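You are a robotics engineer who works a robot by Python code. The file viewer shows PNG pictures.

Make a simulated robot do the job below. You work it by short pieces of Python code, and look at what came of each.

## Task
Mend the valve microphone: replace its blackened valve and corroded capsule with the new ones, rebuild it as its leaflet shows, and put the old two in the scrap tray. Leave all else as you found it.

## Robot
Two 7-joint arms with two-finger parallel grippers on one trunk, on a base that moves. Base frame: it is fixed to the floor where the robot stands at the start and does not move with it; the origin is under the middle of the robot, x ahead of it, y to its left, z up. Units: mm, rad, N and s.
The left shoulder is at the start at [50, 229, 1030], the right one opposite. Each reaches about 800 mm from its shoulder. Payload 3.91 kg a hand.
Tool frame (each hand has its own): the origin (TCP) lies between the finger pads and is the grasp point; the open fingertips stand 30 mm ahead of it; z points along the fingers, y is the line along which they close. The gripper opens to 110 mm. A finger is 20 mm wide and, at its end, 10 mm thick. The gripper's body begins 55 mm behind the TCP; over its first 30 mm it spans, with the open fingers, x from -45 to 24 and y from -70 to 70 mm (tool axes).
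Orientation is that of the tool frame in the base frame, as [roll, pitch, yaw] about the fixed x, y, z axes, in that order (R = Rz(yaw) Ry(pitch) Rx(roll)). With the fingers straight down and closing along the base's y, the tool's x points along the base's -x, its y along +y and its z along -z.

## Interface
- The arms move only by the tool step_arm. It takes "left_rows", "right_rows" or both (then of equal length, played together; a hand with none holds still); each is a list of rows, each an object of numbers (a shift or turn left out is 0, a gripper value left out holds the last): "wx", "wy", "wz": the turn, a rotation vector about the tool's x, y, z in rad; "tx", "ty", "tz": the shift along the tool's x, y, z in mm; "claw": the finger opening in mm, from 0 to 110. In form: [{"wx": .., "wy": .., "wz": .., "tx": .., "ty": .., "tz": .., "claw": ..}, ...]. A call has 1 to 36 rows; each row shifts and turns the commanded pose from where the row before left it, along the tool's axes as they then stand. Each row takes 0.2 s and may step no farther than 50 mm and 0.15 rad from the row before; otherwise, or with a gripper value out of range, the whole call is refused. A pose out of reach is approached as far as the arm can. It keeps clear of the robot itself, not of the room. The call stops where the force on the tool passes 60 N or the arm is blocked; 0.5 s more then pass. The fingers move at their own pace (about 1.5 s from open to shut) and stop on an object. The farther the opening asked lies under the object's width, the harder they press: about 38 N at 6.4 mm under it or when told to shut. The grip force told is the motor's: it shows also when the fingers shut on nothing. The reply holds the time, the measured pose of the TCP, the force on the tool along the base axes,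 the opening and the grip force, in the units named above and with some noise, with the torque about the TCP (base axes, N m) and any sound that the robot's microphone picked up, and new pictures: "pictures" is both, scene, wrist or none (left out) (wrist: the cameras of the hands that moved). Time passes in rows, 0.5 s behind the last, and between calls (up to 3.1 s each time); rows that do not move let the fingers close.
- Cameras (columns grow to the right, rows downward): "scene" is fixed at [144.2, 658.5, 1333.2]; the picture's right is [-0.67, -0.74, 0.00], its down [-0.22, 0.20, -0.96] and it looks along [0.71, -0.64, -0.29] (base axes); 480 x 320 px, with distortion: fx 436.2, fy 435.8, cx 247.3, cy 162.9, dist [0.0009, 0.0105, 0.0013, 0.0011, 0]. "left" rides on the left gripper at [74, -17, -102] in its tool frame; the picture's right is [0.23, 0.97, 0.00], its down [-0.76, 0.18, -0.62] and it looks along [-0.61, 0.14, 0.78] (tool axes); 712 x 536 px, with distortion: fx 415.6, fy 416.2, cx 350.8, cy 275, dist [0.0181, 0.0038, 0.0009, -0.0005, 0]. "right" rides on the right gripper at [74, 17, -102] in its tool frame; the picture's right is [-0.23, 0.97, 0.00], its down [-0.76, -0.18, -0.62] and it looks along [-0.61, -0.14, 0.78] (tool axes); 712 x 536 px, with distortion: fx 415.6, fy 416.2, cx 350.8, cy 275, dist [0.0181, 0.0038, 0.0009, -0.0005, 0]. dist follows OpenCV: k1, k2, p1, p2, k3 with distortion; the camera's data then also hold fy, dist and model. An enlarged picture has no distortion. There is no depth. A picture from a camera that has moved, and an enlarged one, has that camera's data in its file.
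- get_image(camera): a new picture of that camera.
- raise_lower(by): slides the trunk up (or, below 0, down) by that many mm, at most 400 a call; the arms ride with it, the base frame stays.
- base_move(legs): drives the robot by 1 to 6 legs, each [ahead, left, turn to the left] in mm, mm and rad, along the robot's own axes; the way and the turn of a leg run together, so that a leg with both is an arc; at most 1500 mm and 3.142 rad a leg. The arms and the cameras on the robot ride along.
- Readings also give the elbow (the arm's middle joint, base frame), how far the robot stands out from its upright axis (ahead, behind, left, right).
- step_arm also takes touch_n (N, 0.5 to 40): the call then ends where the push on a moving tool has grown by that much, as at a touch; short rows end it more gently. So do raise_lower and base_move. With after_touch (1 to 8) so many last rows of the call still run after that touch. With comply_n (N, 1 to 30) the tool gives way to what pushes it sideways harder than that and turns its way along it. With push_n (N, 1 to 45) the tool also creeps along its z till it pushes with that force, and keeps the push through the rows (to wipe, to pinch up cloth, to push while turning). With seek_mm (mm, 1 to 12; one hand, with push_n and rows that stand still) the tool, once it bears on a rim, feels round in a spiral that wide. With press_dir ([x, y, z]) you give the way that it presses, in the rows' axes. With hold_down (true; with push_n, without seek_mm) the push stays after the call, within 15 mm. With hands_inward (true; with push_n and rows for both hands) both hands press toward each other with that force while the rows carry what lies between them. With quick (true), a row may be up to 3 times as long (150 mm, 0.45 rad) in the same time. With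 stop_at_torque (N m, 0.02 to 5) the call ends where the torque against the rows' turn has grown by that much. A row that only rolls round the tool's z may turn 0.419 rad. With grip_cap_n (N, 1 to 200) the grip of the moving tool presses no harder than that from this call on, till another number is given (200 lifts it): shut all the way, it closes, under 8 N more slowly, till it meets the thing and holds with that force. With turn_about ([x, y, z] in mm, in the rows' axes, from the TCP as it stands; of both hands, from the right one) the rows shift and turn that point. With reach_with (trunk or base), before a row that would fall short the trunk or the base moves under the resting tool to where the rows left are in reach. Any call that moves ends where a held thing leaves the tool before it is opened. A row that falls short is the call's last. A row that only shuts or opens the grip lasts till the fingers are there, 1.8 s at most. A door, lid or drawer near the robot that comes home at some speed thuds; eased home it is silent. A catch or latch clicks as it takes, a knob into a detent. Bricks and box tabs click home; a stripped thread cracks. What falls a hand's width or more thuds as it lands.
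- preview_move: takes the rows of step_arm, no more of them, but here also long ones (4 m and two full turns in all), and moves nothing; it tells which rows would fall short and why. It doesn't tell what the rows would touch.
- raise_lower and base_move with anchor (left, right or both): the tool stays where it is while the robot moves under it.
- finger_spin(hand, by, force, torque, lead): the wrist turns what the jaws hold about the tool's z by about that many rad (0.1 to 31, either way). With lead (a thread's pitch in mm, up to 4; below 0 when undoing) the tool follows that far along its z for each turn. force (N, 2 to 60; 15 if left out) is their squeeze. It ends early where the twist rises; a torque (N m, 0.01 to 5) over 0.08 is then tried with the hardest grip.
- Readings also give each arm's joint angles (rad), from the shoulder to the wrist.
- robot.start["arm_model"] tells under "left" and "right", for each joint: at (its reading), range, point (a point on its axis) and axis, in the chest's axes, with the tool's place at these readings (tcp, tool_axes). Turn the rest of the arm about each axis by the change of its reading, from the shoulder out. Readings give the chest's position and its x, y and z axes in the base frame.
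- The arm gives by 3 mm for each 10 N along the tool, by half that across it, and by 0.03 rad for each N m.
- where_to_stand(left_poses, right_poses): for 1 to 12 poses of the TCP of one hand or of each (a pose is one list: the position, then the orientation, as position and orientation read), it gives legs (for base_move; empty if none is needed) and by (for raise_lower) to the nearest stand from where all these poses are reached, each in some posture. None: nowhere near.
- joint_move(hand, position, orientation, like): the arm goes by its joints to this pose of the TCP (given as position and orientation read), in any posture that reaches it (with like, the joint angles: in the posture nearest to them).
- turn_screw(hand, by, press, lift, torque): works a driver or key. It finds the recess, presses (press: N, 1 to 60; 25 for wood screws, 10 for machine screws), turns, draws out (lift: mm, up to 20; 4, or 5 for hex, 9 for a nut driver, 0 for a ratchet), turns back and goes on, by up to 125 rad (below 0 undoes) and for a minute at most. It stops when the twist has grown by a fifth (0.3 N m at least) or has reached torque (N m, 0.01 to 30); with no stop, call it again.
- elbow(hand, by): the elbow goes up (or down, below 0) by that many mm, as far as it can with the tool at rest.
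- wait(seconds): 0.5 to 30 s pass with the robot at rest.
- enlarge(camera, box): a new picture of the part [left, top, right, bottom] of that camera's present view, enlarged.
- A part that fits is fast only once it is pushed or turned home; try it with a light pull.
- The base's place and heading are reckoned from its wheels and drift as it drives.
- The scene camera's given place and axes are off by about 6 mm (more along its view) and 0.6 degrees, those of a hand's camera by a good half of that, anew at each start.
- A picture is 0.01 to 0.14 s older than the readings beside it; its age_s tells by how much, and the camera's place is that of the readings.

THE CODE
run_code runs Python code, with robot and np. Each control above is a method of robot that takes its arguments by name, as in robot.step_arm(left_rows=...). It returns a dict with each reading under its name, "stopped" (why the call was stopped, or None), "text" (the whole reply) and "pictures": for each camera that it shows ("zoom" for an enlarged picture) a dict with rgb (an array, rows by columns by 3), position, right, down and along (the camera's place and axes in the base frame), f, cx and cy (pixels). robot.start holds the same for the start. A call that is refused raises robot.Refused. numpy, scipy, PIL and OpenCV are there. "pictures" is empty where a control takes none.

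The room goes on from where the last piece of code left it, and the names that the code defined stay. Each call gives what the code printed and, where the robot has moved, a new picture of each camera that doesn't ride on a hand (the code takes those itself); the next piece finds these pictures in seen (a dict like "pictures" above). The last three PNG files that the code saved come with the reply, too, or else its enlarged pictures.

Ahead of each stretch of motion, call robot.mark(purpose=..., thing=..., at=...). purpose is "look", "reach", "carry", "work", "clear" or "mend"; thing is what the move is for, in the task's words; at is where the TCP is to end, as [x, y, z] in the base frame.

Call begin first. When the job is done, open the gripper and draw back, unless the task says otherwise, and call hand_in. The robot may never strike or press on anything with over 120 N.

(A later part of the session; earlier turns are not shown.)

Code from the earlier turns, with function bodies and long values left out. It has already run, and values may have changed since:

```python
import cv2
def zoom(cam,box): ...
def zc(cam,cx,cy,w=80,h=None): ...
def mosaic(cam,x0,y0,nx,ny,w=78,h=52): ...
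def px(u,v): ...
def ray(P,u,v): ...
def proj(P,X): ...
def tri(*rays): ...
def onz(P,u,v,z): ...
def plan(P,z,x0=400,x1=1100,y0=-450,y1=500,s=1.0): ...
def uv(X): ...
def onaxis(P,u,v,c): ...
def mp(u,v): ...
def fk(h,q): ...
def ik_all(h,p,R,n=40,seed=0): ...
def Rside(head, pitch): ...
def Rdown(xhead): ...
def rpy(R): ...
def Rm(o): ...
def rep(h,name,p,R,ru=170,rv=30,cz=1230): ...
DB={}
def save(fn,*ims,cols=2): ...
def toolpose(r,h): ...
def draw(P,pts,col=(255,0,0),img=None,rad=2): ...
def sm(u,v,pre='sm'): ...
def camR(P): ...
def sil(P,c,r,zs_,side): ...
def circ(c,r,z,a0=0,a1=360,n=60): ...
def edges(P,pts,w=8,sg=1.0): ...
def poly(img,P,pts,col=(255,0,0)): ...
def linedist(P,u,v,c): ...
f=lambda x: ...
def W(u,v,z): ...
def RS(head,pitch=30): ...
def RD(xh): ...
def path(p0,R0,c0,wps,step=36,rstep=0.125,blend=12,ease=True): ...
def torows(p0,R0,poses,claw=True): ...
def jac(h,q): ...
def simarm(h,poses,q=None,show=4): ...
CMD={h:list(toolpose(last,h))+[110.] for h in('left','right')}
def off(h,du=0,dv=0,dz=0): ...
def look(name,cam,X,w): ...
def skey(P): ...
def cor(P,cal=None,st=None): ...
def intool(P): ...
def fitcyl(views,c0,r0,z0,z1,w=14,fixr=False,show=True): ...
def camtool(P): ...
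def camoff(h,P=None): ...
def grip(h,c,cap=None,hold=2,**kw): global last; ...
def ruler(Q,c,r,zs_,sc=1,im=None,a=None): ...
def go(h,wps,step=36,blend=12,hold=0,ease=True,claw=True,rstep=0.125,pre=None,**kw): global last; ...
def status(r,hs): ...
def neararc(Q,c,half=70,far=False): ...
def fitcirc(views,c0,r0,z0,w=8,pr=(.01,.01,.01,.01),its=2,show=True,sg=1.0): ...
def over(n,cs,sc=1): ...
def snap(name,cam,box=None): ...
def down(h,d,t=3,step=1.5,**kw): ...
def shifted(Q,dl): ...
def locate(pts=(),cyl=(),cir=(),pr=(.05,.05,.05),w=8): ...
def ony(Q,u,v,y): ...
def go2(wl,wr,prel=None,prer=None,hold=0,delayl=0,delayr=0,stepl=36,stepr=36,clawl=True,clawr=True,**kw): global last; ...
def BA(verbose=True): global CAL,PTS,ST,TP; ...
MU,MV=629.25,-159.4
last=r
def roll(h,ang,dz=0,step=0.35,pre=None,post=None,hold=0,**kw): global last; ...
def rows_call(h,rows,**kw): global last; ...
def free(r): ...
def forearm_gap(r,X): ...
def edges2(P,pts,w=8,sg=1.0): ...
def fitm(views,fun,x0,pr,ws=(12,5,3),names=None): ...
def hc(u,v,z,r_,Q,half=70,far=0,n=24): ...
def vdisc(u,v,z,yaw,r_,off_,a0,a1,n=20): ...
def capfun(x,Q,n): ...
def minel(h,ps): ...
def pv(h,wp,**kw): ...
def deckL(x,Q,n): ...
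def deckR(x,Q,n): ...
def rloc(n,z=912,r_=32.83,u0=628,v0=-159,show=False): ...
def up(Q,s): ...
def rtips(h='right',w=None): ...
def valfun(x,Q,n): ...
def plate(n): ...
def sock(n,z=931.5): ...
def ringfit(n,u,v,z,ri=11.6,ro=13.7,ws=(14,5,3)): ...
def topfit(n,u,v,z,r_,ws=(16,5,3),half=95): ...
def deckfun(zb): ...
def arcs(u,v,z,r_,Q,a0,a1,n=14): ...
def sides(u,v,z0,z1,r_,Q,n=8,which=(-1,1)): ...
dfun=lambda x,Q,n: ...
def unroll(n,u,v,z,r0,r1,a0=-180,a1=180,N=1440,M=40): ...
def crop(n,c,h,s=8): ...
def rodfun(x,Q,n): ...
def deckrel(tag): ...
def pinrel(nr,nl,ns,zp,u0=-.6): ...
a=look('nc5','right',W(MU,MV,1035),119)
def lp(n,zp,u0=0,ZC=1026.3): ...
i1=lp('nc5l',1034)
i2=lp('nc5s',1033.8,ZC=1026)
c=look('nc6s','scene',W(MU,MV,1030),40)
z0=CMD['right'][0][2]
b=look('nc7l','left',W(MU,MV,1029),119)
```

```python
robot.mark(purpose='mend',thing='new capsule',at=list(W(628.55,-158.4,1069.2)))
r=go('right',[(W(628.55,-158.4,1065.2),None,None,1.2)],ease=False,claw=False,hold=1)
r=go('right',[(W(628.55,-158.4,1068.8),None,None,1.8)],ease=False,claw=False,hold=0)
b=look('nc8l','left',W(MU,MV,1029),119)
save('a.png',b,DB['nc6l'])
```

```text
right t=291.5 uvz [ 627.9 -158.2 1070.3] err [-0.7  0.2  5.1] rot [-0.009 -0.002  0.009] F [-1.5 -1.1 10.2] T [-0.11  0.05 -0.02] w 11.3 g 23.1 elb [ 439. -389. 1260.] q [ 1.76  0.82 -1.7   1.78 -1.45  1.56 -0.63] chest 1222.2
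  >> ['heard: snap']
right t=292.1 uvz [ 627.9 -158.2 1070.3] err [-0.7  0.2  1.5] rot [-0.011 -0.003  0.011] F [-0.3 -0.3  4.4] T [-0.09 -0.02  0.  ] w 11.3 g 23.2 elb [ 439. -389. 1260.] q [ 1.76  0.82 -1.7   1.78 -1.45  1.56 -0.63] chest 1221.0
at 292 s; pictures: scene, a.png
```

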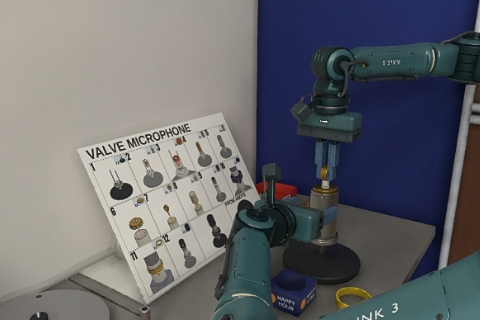

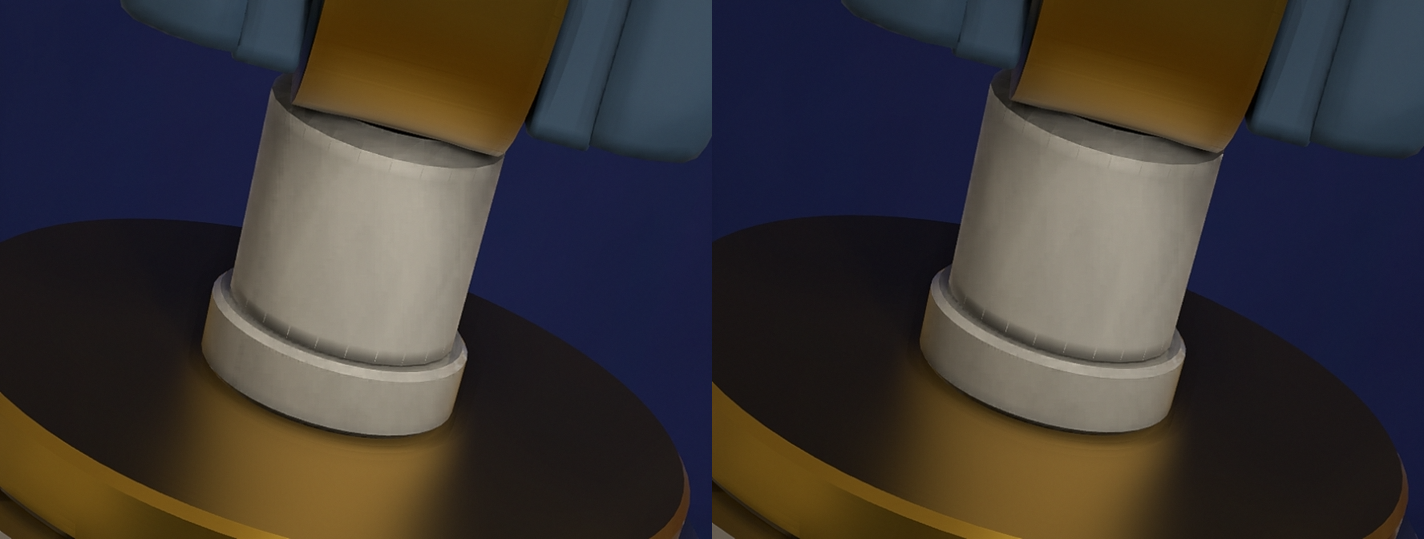

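```python
wr=[(W(628.55,-158.4,1104),None,None,18),(W(690,-215,1085),None,52),(W(708,-305,975),None,60),(W(708,-305,940),None,None,18)]
if pv('right',wr):
    robot.mark(purpose='clear',thing='new capsule',at=list(W(628.55,-158.4,1104)))
    r=rows_call('right',[{'claw':36}]); 
    robot.mark(purpose='reach',thing='inner cap',at=list(W(708,-305,899.5)))
    r=go('right',wr,hold=1)
    a=look('cp1','right',W(708,-305,885),240); b=look('nc9l','left',W(MU,MV,1040),220)
    capf=lambda zt:(lambda x,Q,n:[hc(x[0],x[1],zt-1,x[2],Q,100,1,30),arcs(x[0],x[1],zt-54,x[2],Q,-60,60,16)])
    x,im=fitm(['cp1'],capf(904),[708,-305,22.5],[.01,.01,.1],ws=(16,5,2))
    x0,im0=fitm(['put_cap'],capf(904),[708,-305,22.5],[.01,.01,.1],ws=(5,3,2))
    save('a.png',im[0],b)
```

```text
elbow v [-391. -390. -389. -390. -388. -387. -392. -398. -401. -403. -402. -400. -400.] 
j4 [1.78 1.78 1.75 1.67 1.58 1.5  1.46 1.42 1.37 1.31 1.29 1.27 1.27]
13 every row is in reach
right t=293.3 uvz [ 627.9 -158.1 1070.4] err [-0.6  0.3  1.6] rot [-0.011 -0.003  0.011] F [-0.3  0.4 -0.1] T [-0.   -0.01 -0.01] w 36.4 g 0.2 elb [ 439. -389. 1260.] q [ 1.76  0.82 -1.7   1.78 -1.45  1.56 -0.63] chest 1221.1
right t=296.0 uvz [ 709.4 -305.2  941.1] err [ 1.4 -0.2  1.1] rot [-0.005 -0.002  0.008] F [-0.7 -0.2 -0.2] T [-0.03  0.02  0.  ] w 59.7 g 0.0 elb [ 432. -401. 1206.] q [ 1.5   0.86 -1.76  1.26 -1.55  1.32 -1.18] chest 1223.1
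fit [ 708.68 -304.92   21.92] med res 0.08
fit [ 708.04 -305.36   22.03] med res 0.08
at 296 s; pictures: scene, a.png
```

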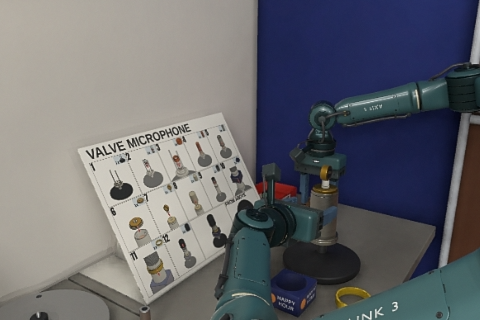

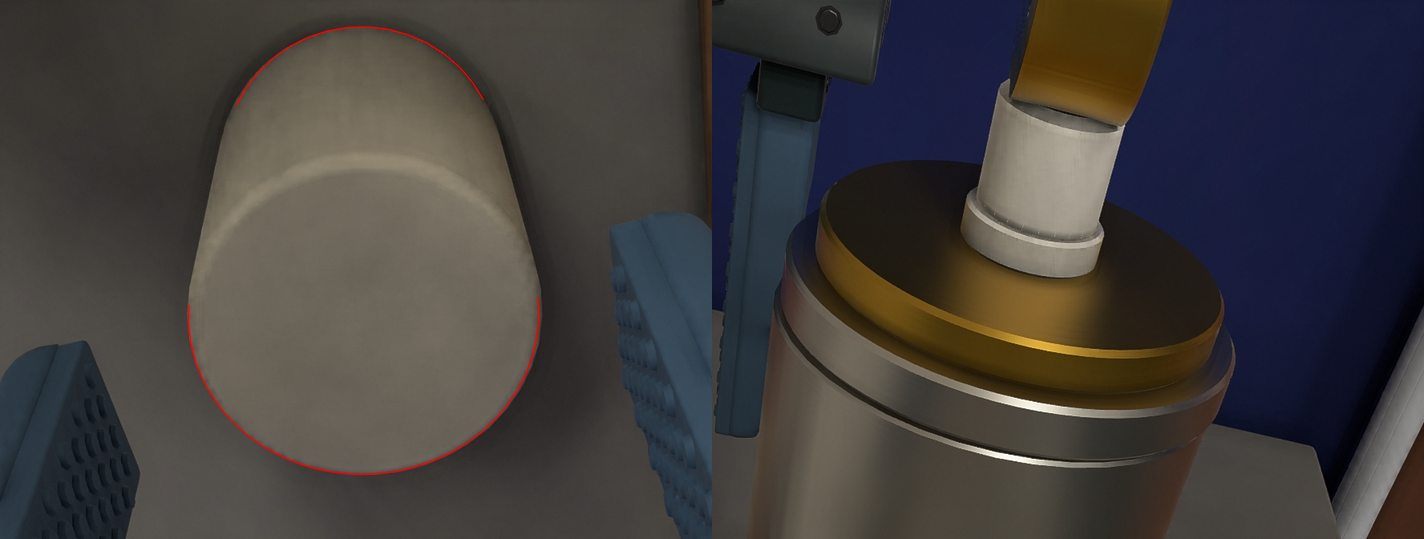

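```python
r=go('right',[(W(708.5,-305,899.5),None,56,14)])
r=grip('right',34,cap=16,hold=1)
a=snap('cp2','right')
x0,im0=fitm(['cp2'],capf(904),[708.5,-305,22.],[.01,.01,.1],ws=(5,3,2))
wr=[(W(708.5,-305,950),None,None,24),(W(700,-240,1085),None,None),(W(665,-195,1132),None,None),(W(628.7,-158.6,1132),None,None,26),(W(628.7,-158.6,1120),None,None,12)]
if pv('right',wr) and abs(last['right_gripper_width']-44.6)<1.5:
    robot.mark(purpose='carry',thing='inner cap',at=list(W(628.7,-158.6,1070.5)))
    r=go('right',wr+[(W(628.7,-158.6,1076),None,None,14)],claw=False,hold=1)
    a=look('cp3','right',W(MU,MV,1045),240); b=look('cp3l','left',W(MU,MV,1030),220); c=look('cp3s','scene',W(MU,MV,1030),50)
    save('a.png',a,b,c)
```

```text
right t=297.3 uvz [ 710.4 -305.6  900.1] err [ 1.9 -0.6  0.6] rot [-0.005 -0.002  0.012] F [ 0.8  0.1 -1.1] T [ 0.    0.04 -0.02] w 57.0 g 0.1 elb [ 438. -390. 1184.] q [ 1.42  0.83 -1.77  1.2  -1.56  1.25 -1.2 ] chest 1223.2
right t=298.7 uvz [ 710.5 -305.5  900.1] err [ 2.  -0.5  0.6] rot [-0.005 -0.002  0.012] F [ 0.7  0.  -0.5] T [ 0.02 -0.04  0.01] w 44.5 g 13.9 elb [ 438. -390. 1184.] q [ 1.42  0.83 -1.77  1.2  -1.56  1.25 -1.2 ] chest 1223.1
fit [ 708.51 -304.86   21.71] med res 0.10
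elbow v [-393. -397. -400. -401. -399. -396. -391. -390. -388. -388. -387. -387. -388.] 
j4 [1.22 1.25 1.28 1.33 1.37 1.4  1.42 1.49 1.56 1.64 1.72 1.75 1.75]
13 every row is in reach
right t=302.2 uvz [ 628.9 -158.3 1076.5] err [0.2 0.3 0.5] rot [-0.007 -0.002  0.012] F [ 0.5 -0.   0.9] T [ 0.02 -0.   -0.02] w 44.5 g 13.9 elb [ 438. -389. 1261.] q [ 1.77  0.83 -1.69  1.78 -1.44  1.58 -0.63] chest 1218.1
at 302 s; pictures: scene, a.png
```

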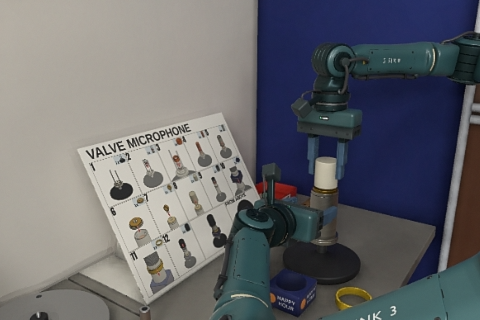

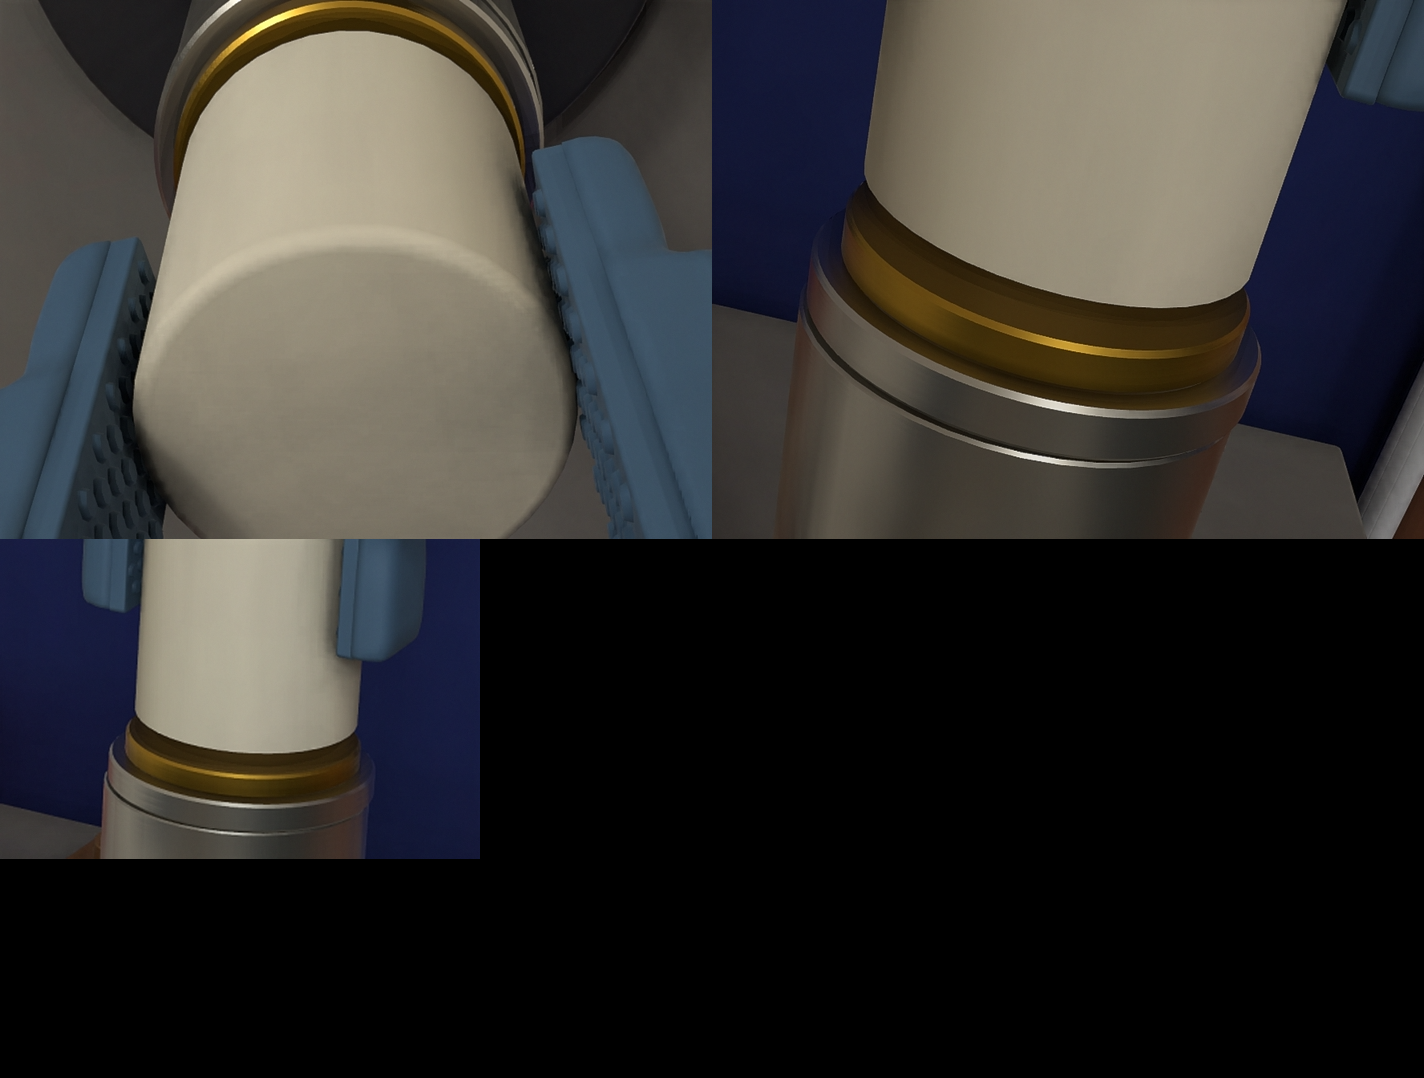

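```python
def rel(nr,nl,ns,ref,obj,show=True):
    """ref/obj: (r, z of a near arc, z0,z1 of sides). Offsets of obj from ref (du,dv,dz)."""
    A=[];b=[];out=[]
    for n in (nl,ns):
        if n is None: continue
        f=[]
        for (r_,za,s0,s1),u0 in((ref,629.1),(obj,None)):
            u0=f[0][0] if u0 is None else u0; z_=za+(f[0][1]-ref[1] if f else 0.8)
            p,i=fitm([n],lambda x,Q,n:sides(x[0],-159.2,x[1]+s0-za,x[1]+s1-za,x[2],Q,8)+[arcs(x[0],-159.2,x[1],x[2],Q,-65,65,18)],[u0,z_,r_],[.01,.01,.1],ws=(9,4,2)); f.append(p); out.append(i[0])
        d=uv(cor(DB[n])['position'])-[629.1,-159.2,obj[1]]; d=d/d[1]
        A+=[[1,-d[0],0],[0,-d[2],1]]; b+=[f[1][0]-f[0][0],f[1][1]-f[0][1]]
        if n==nl: rr=(f[0][2],f[1][2])
    if nr:
        dz=b[1]; f=[]
        for r_,za in((rr[0],ref[1]),(rr[1],ref[1]+dz)):
            p,i=fitm([nr],lambda x,Q,n:[arcs(x[0],x[1],za,r_,Q,-65,65,20)],[628.8,-158.8] if not f else f[0],[.01,.01],ws=(9,4,2)); f.append(p); out.append(i[0])
        d=uv(cor(DB[nr])['position'])-[629.1,-159.2,ref[1]]; d[:2]-=d[:2]/np.linalg.norm(d[:2])*rr[1]*.85; d=d/d[2]
        A+=[[1,0,-d[0]],[0,1,-d[1]]]; b+=[f[1][0]-f[0][0]-d[0]*dz,f[1][1]-f[0][1]-d[1]*dz]
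    A=np.array(A); b=np.array(b); s=np.linalg.lstsq(A,b,rcond=None)[0]; print('du,dv,dz',s.round(2),'res',(A@s-b).round(2))
    if show: save('a.png',*out)
    return s
s=rel('cp3','cp3l','cp3s',(24,1020.2,1017,1019.5),(22.5,1026.2,1028,1038))
```

```text
fit [ 629.13 1021.62   24.  ] med res 0.01
fit [ 629.23 1026.43   22.57] med res 0.01
fit [ 628.97 1021.35   23.91] med res 0.02
fit [ 628.63 1026.43   22.59] med res 0.00
fit [ 628.48 -159.94] med res 0.05
fit [ 628.71 -159.73] med res 0.06
du,dv,dz [-0.01  0.05  4.92] res [-0.11  0.09  0.35 -0.18 -0.24 -0.2 ]
at 302 s; pictures: a.png
```

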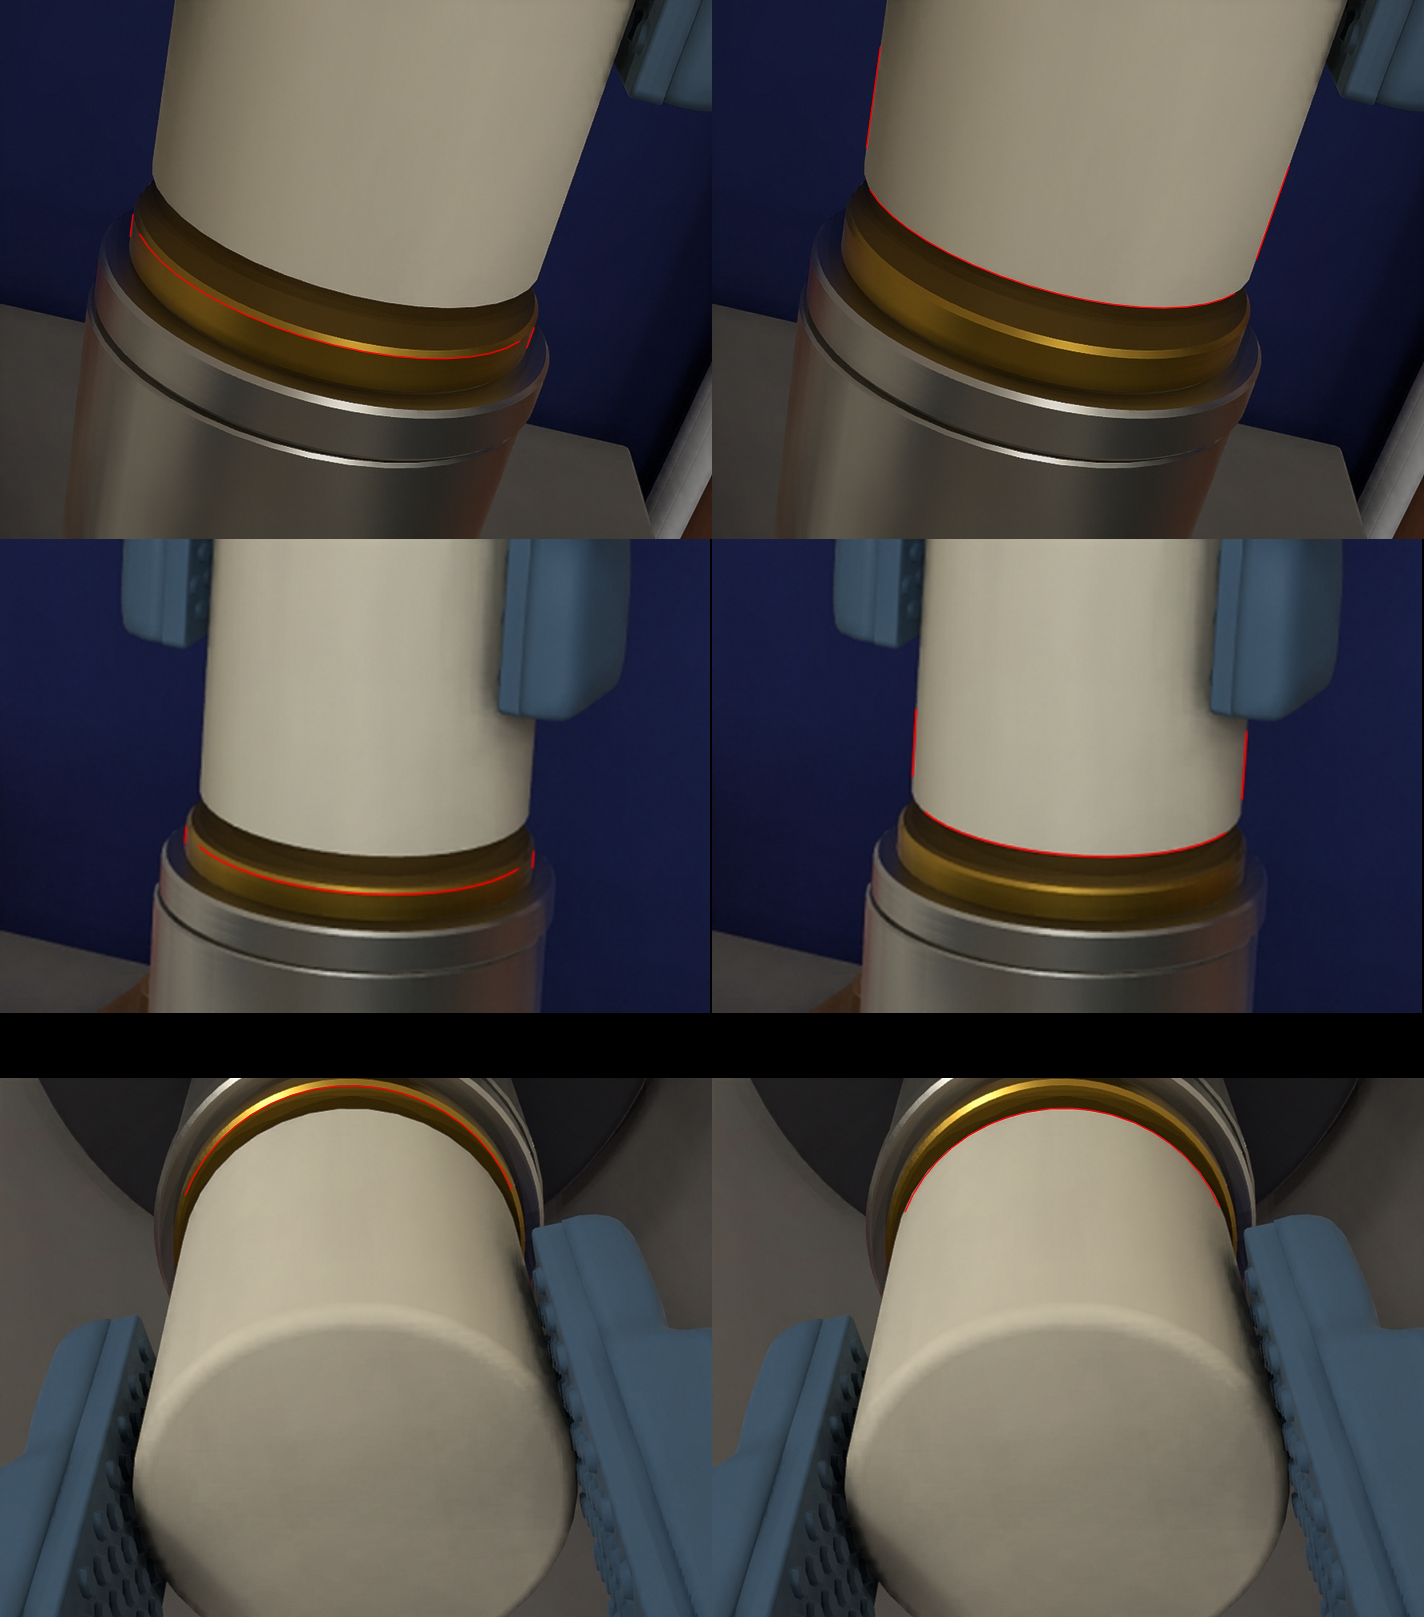

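```python
r=go('right',[(W(628.65,-157.9,1074.5),None,None,1.0),(W(628.65,-157.9,1068),None,None,1.0)],ease=False,claw=False,touch_n=3)
CMD['right'][0]=W(628.65,-157.9,1071.8)
a=look('cp4','right',W(MU,MV,1035),240); b=look('cp4l','left',W(MU,MV,1030),220); c=look('cp4s','scene',W(MU,MV,1030),50)
s=rel(None,'cp4l','cp4s',(24,1020.2,1017,1019.5),(22.5,1021,1024,1034),show=False)
save('a.png',a,b,c)
```

```text
right t=304.4 uvz [ 629.  -157.9 1070.6] err [ 0.3 -0.   0. ] rot [-0.007 -0.002  0.012] F [-0.3 -0.3  0.6] T [-0.02  0.04 -0.02] w 44.5 g 13.3 elb [ 440. -392. 1260.] q [ 1.77  0.83 -1.69  1.78 -1.44  1.57 -0.63] chest 1218.1
  >> ["stopped in row 9 (right hand): the force on the tool changed by as much as was asked; the commanded pose now lies on the row's line, as far along as the tool got"]
fit [ 629.19 1021.75   24.01] med res 0.01
fit [ 629.11 1022.43   22.67] med res 0.01
fit [ 628.95 1022.63   23.92] med res 0.03
fit [ 628.77 1022.07   22.62] med res 0.01
du,dv,dz [-0.12 -0.07  0.03] res [-0.03 -0.62  0.03  0.62]
at 304 s; pictures: scene, a.png
```

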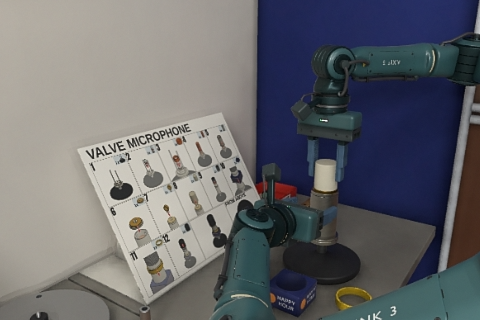

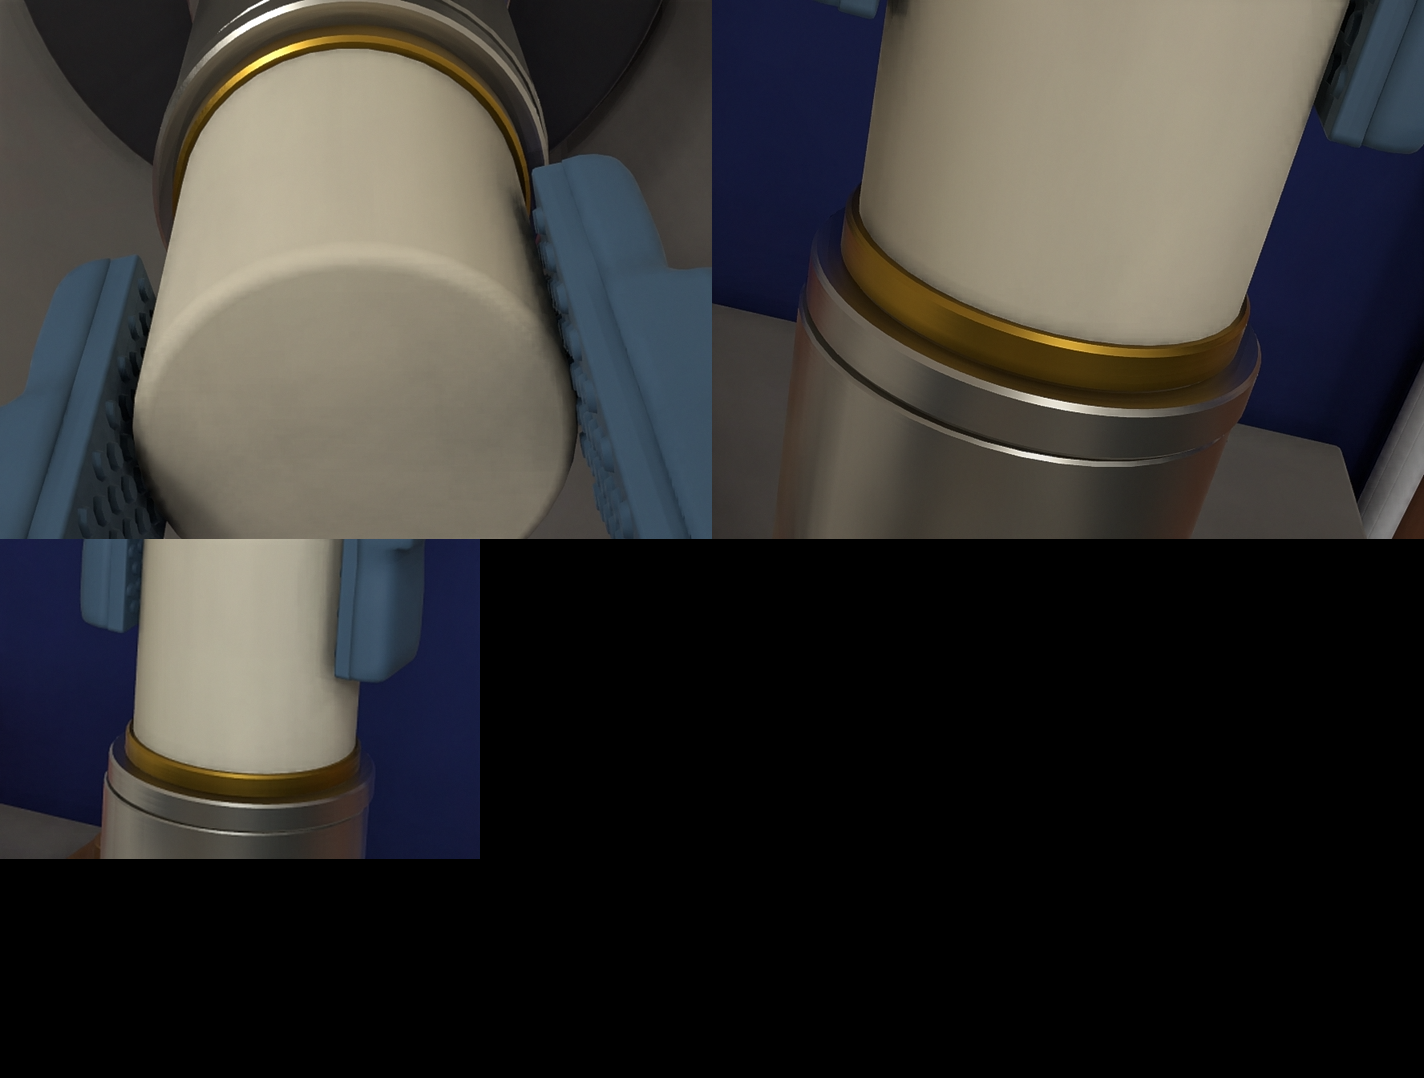

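```python
wr=[(W(628.65,-157.9,1114),None,None,18),(W(720,-195,1105),None,68),(W(757,-207,1040),None,70),(W(757,-207,951),None,None,28)]
if pv('right',wr):
    robot.mark(purpose='clear',thing='inner cap',at=list(W(628.65,-157.9,1114)))
    r=rows_call('right',[{'claw':60}]); 
    robot.mark(purpose='reach',thing='mesh head',at=list(W(757,-207,905.5)))
    r=go('right',wr,hold=1)
    a=look('gr1','right',W(757,-207,890),280); b=look('cp5l','left',W(MU,MV,1030),220); c=look('cp5s','scene',W(MU,MV,1030),50)
    s=rel(None,'cp5l','cp5s',(24,1020.2,1017,1019.5),(22.5,1021,1024,1034),show=False)
    save('a.png',a,b,DB['put_grille'],DB['hold_grilleR3'])
```

```text
elbow v [-389. -388. -386. -379. -367. -353. -343. -333. -331. -329. -326. -325.] 
j4 [1.77 1.76 1.74 1.62 1.46 1.3  1.2  1.11 1.09 1.08 1.06 1.05]
12 every row is in reach
right t=305.1 uvz [ 629.  -157.9 1070.5] err [ 0.3 -0.  -1.3] rot [-0.007 -0.002  0.012] F [-0.1  0.1  0.8] T [ 0.03 -0.01  0.  ] w 59.4 g 0.0 elb [ 440. -392. 1260.] q [ 1.77  0.83 -1.69  1.78 -1.44  1.57 -0.63] chest 1218.1
right t=307.7 uvz [ 757.3 -207.8  950.9] err [ 0.3 -0.8 -0.1] rot [-0.003  0.004  0.011] F [-0.1 -0.4  0.2] T [-0.   -0.01 -0.03] w 69.7 g 0.1 elb [ 489. -325. 1200.] q [ 1.52  0.57 -1.74  1.06 -1.51  1.38 -1.09] chest 1216.9
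fit [ 629.07 1021.58   24.02] med res 0.01
fit [ 629.   1022.21   22.67] med res 0.01
fit [ 628.95 1022.61   23.91] med res 0.03
fit [ 628.78 1022.04   22.62] med res 0.01
du,dv,dz [-0.11 -0.1  -0.  ] res [-0.03 -0.6   0.03  0.6 ]
at 308 s; pictures: scene, a.png
```

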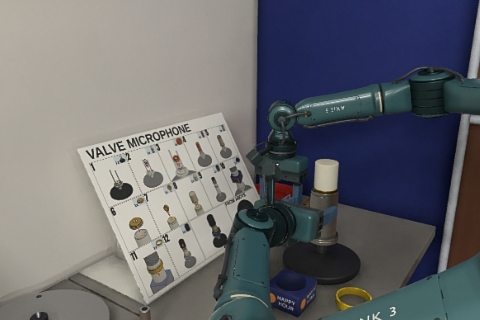

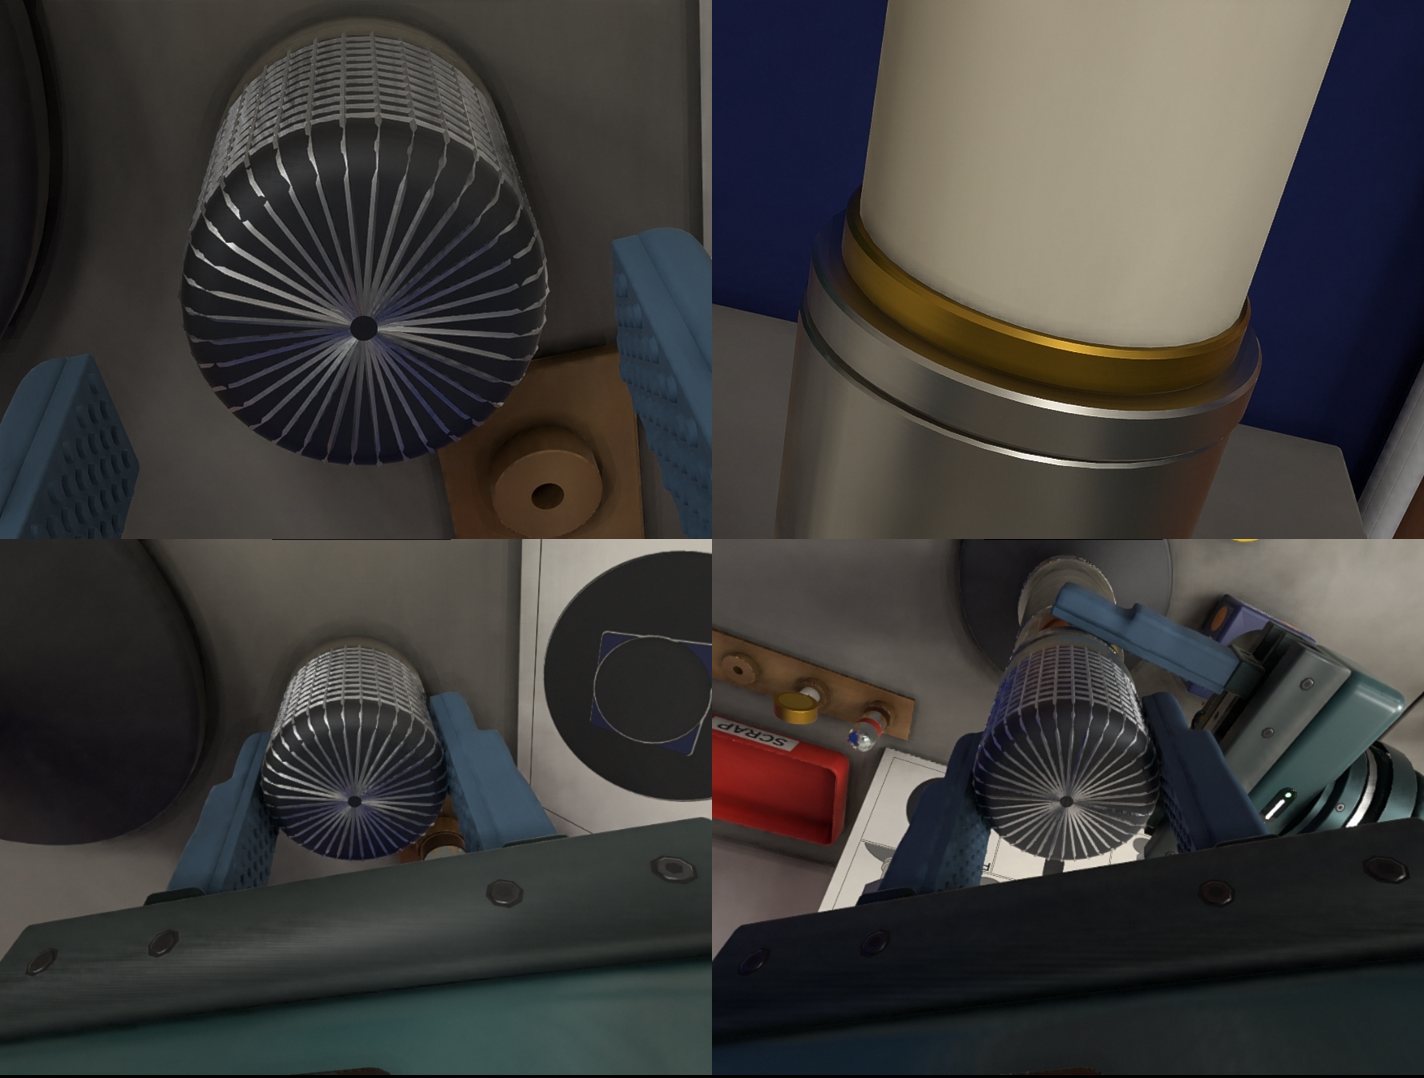

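```python
def hub(n,px,z):
    Q=cor(DB[n]); x,_=fitm([n],lambda x,Q,n:[hc(x[0],x[1],z,x[2],Q,180,0,20)],list(uv(onz(Q,*px,z))[:2])+[1.9],[.01,.01,.1],ws=(4,2) if Q['f']>500 else (2,1.5))
    print(n,'hub',x[:2].round(2),'rel TCP',(x[:2]-uv(DB[n]['cmd'][0])[:2]).round(2),'tool xy',(DB[n]['cmd'][1].T@(W(x[0],x[1],z)-DB[n]['cmd'][0])).round(2)); return x
h1=hub('gr1',(364,328),915); hub('put_grille',(354.5,262),915); hub('hold_grilleR3',(354.5,262),DB['hold_grilleR3']['cmd'][0][2]+9.5)
wr=[(W(757,-207,1015),None,None),(W(715,-192,1143),RD(142),None),(W(628.8,-158.6,1143),RD(205),None),(W(628.8,-158.6,1134),RD(215),None,8)]
sv=CMD['right']; CMD['right']=[W(757,-207,905.5),RD(90),38]; 
ps=path(*CMD['right'],wr); print(len(ps)); minel('right',ps); CMD['right']=sv
pv('right',[(W(757,-207,905.5),)]+wr)
```

```text
fit [ 758.31 -205.16    1.95] med res 0.00
gr1 hub [ 758.31 -205.16] rel TCP [1.31 1.84] tool xy [ 1.84  1.31 36.  ]
fit [ 756.92 -205.71    1.88] med res 0.02
put_grille hub [ 756.92 -205.71] rel TCP [-0.08  1.29] tool xy [ 1.29 -0.08 -8.8 ]
fit [ 627.79 -160.42    1.86] med res 0.05
hold_grilleR3 hub [ 627.79 -160.42] rel TCP [-1.46 -1.02] tool xy [ 1.78 -0.   -9.5 ]
22
elbow v [-322. -328. -332. -335. -339. -343. -346. -348. -350. -351. -352. -356. -361. -365. -369. -373. -377. -380. -383. -385. -386. -386.] 
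j4 [1.03 1.07 1.1  1.12 1.16 1.19 1.22 1.24 1.27 1.28 1.3  1.35 1.4  1.45 1.5  1.55 1.6  1.64 1.69 1.72 1.73 1.74]
elbow v [-327. -322. -326. -331. -334. -337. -341. -344. -347. -349. -350. -351. -353. -358. -362. -366. -370. -374. -377. -380. -383. -385. -386. -386.] 
j4 [1.06 1.02 1.06 1.09 1.11 1.14 1.17 1.21 1.23 1.25 1.27 1.29 1.31 1.36 1.42 1.47 1.51 1.56 1.6  1.65 1.69 1.72 1.73 1.74]
24 every row is in reach
at 308 s; pictures: scene
```

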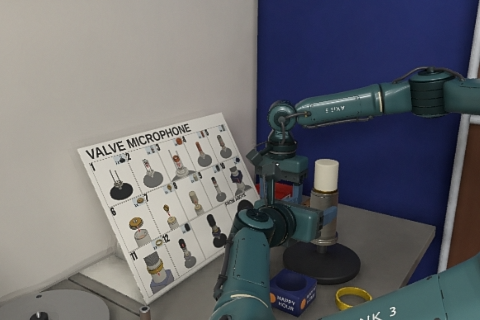

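```python
a=look('gr2','right',W(757,-190,855),140)
x,im=fitm(['gr2'],lambda x,Q,n:[arcs(x[0],x[1],850.3,27.3,Q,-50,50,24)],[758,-206],[.01,.01],ws=(20,6,2))
x2,im2=fitm(['put_grille'],lambda x,Q,n:[arcs(x[0],x[1],850.3,27.3,Q,-50,50,24)],[757,-207],[.01,.01],ws=(4,2,1.5))
x3,im3=fitm(['gr1'],lambda x,Q,n:[hc(x[0],x[1],x[2],x[3],Q,60,0,24),hc(x[0],x[1],x[2]+x[4],x[5],Q,100,1,24)],[758.3,-205.5,904,27.3,3,26.3],[.01,.01,.3,3,.3,.3],ws=(8,4,2))
save('a.png',im[0],im2[0],im3[0])
```

```text
fit [ 758.32 -204.77] med res 0.05
fit [ 757.12 -206.9 ] med res 0.09
fit [ 758.09 -206.09  904.54   27.32    2.33   26.25] med res 0.06
at 308 s; pictures: a.png
```

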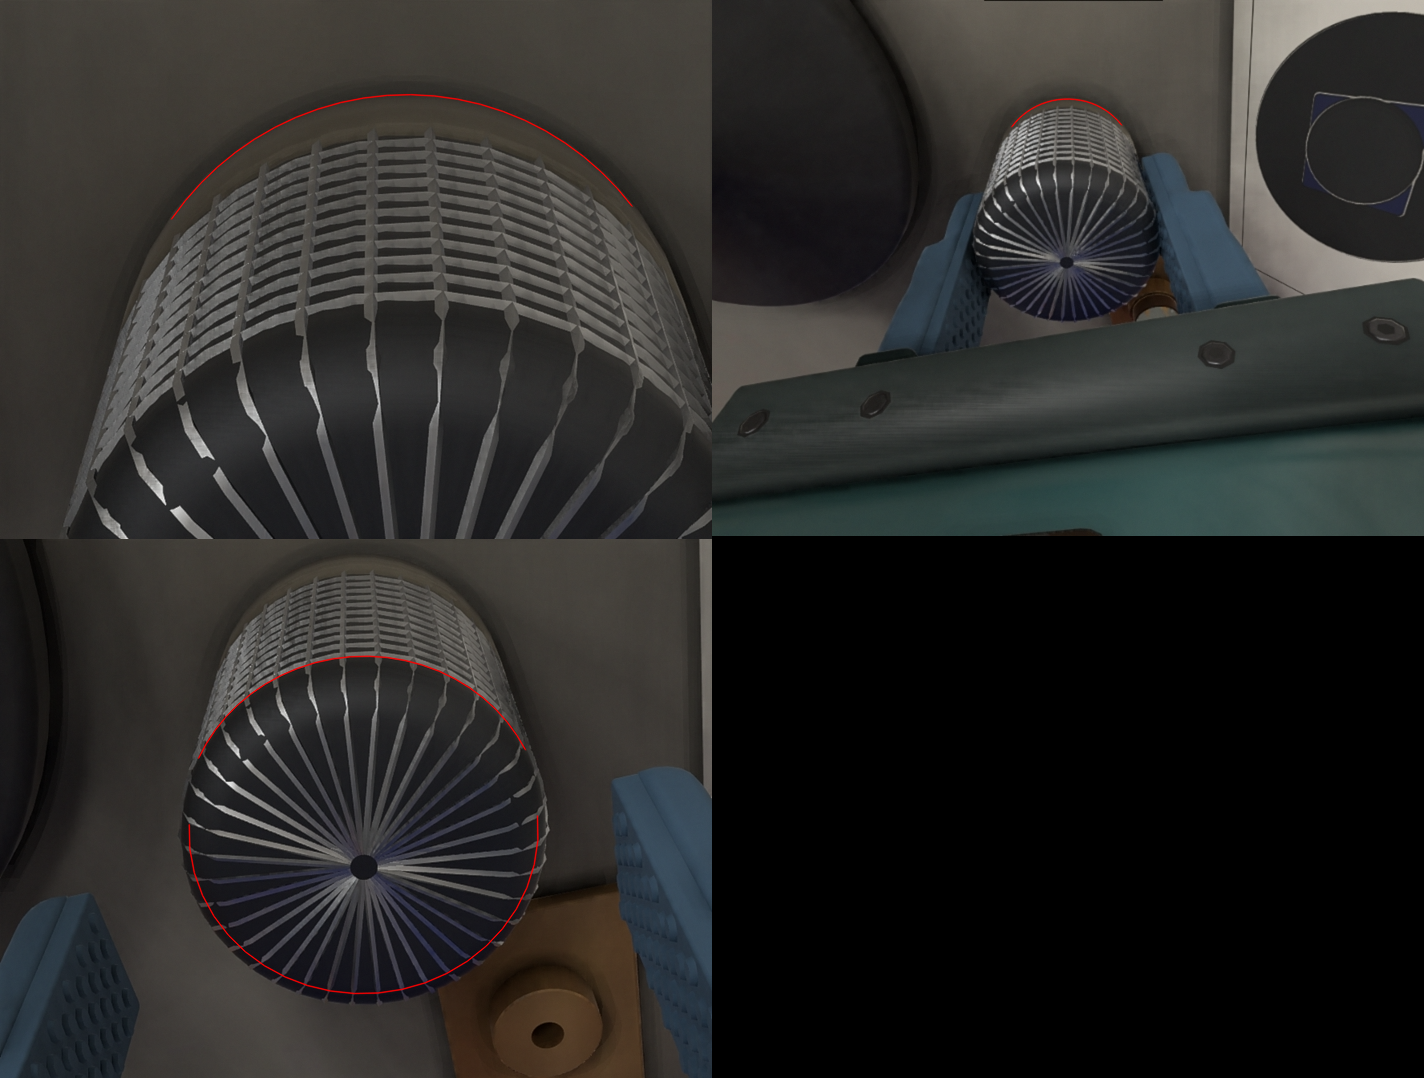

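```python
r=go('right',[(W(758.0,-205.7,905.5),None,66,14)])
r=grip('right',38,cap=200,hold=1)
a=snap('gr3','right'); hub('gr3',(354.5,264),915)
wr=[(W(758,-205.7,1015),None,None),(W(715,-192,1143),RD(142),None),(W(628.8,-158.6,1143),RD(205),None),(W(628.8,-158.6,1135),RD(215),None,8)]
wl=[(W(629.05,-125,1007.5),RS(-90,8),70,12),(W(629.05,-145.2,1007.5),RS(-90,8),66,10)]
print(pv('left',wl))
if abs(last['right_gripper_width']-53.3)<1.5:
    robot.mark(purpose='carry',thing='mesh head',at=list(W(628.8,-158.6,1075)))
    r=go2(wl,wr,delayl=13,clawr=False,hold=1)
    a=look('gr4','right',W(MU,MV,1075),300); b=snap('gr4l','left'); c=look('gr4s','scene',W(MU,MV,1060),70)
    save('a.png',a,b,cv2.resize(c['rgb'],None,fx=1.48,fy=1.48),snap('gr4f','right'))
```

```text
right t=309.3 uvz [ 759.  -205.5  905.5] err [1.  0.2 0. ] rot [-0.004  0.005  0.011] F [ 0.6 -0.4  1. ] T [ 0.01 -0.03  0.  ] w 67.3 g 0.1 elb [ 496. -314. 1178.] q [ 1.44  0.53 -1.75  0.99 -1.53  1.3  -1.12] chest 1216.9
right t=310.1 uvz [ 758.6 -205.4  905.1] err [ 0.6  0.3 -0.4] rot [-0.004  0.004  0.011] F [0.1 0.4 1.2] T [-0.01 -0.01  0.01] w 53.5 g 38.4 elb [ 496. -314. 1178.] q [ 1.44  0.53 -1.75  0.99 -1.53  1.3  -1.12] chest 1216.9
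fit [ 758.09 -206.14    1.73] med res 0.00
gr3 hub [ 758.09 -206.14] rel TCP [ 0.09 -0.44] tool xy [-0.44  0.09 -9.5 ]
elbow v [348. 339. 329. 319. 309. 300. 297.] 
j4 [1.42 1.4  1.38 1.36 1.33 1.31 1.3 ]
7 every row is in reach
True
left t=314.9 uvz [ 629.5 -144.2 1006.7] err [ 0.4  1.  -0.8] rot [ 0.002  0.    -0.001] F [ 0.4 -0.   0.7] T [0.   0.01 0.01] w 66.2 g 0.0 elb [ 472.  300. 1040.] q [ 0.95  0.12 -1.26  1.29  2.17 -0.52  1.86] chest 1216.8
right t=314.9 uvz [ 629.4 -157.9 1135.2] err [0.6 0.7 0.2] rot [-0.007 -0.002  0.005] F [-0.1  0.9 -0.9] T [ 0.02  0.03 -0.03] w 53.5 g 38.1 elb [ 440. -385. 1269.] q [ 1.8   0.8  -1.54  1.73 -1.39  1.75 -2.81] chest 1216.8
at 315 s; pictures: scene, a.png
```

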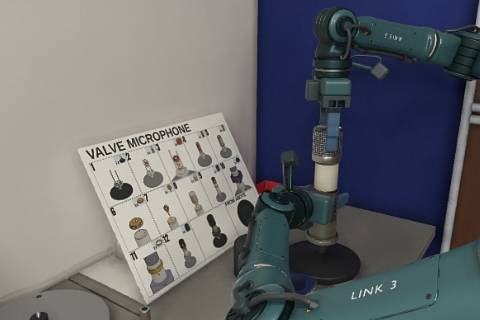

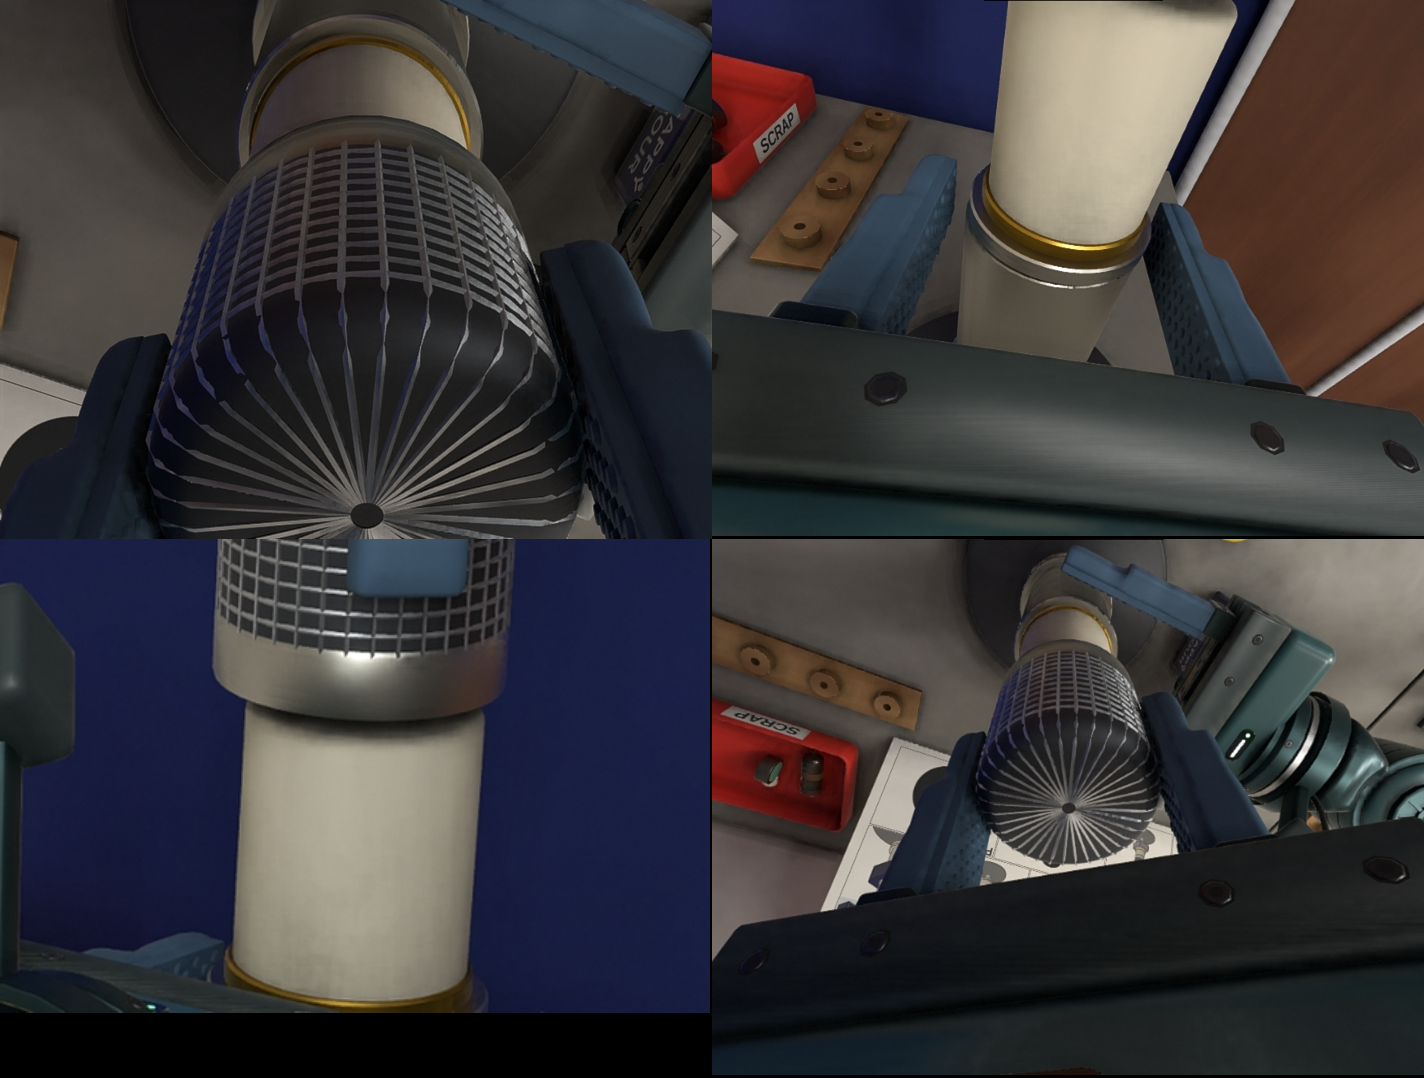

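```python
c1,i1=fitm(['gr4s'],lambda x,Q,n:sides(x[0],-159.2,1040,1068,x[1],Q,10),[628.8,22.6],[.01,.1],ws=(9,4,2))
h1,i2=fitm(['gr4s'],lambda x,Q,n:sides(x[0],-159.2,x[1]+1.5,x[1]+8,x[2],Q,8)+[arcs(x[0],-159.2,x[1],x[2],Q,-65,65,18)],[629.5,1081,27.3],[.01,.01,.1],ws=(12,4,2))
zb=h1[1]-1.1
c2,i3=fitm(['gr4'],lambda x,Q,n:[arcs(x[0],x[1],1021,22.6,Q,-60,60,20)]+sides(x[0],x[1],1023,1036,22.6,Q,6),[628.8,-158.8],[.01,.01],ws=(8,3,2))
h2,i4=fitm(['gr4'],lambda x,Q,n:[arcs(x[0],x[1],zb,27.3,Q,-55,55,24)],[629.5,-158],[.01,.01],ws=(9,4,2))
print('scene lateral',h1[0]-c1[0],'right cam',h2-c2,'-> scene pred',(h2-c2)@[1,.43])
save('a.png',i1[0],i2[0],i3[0],i4[0])
```

```text
fit [628.8   22.61] med res 0.00
fit [ 630.71 1079.44   27.63] med res 0.06
fit [ 627.64 -159.36] med res 0.03
fit [ 629.2  -158.24] med res 0.06
scene lateral 1.9087919645332931 right cam [1.5575 1.1225] -> scene pred 2.040205965981975
at 315 s; pictures: a.png
```

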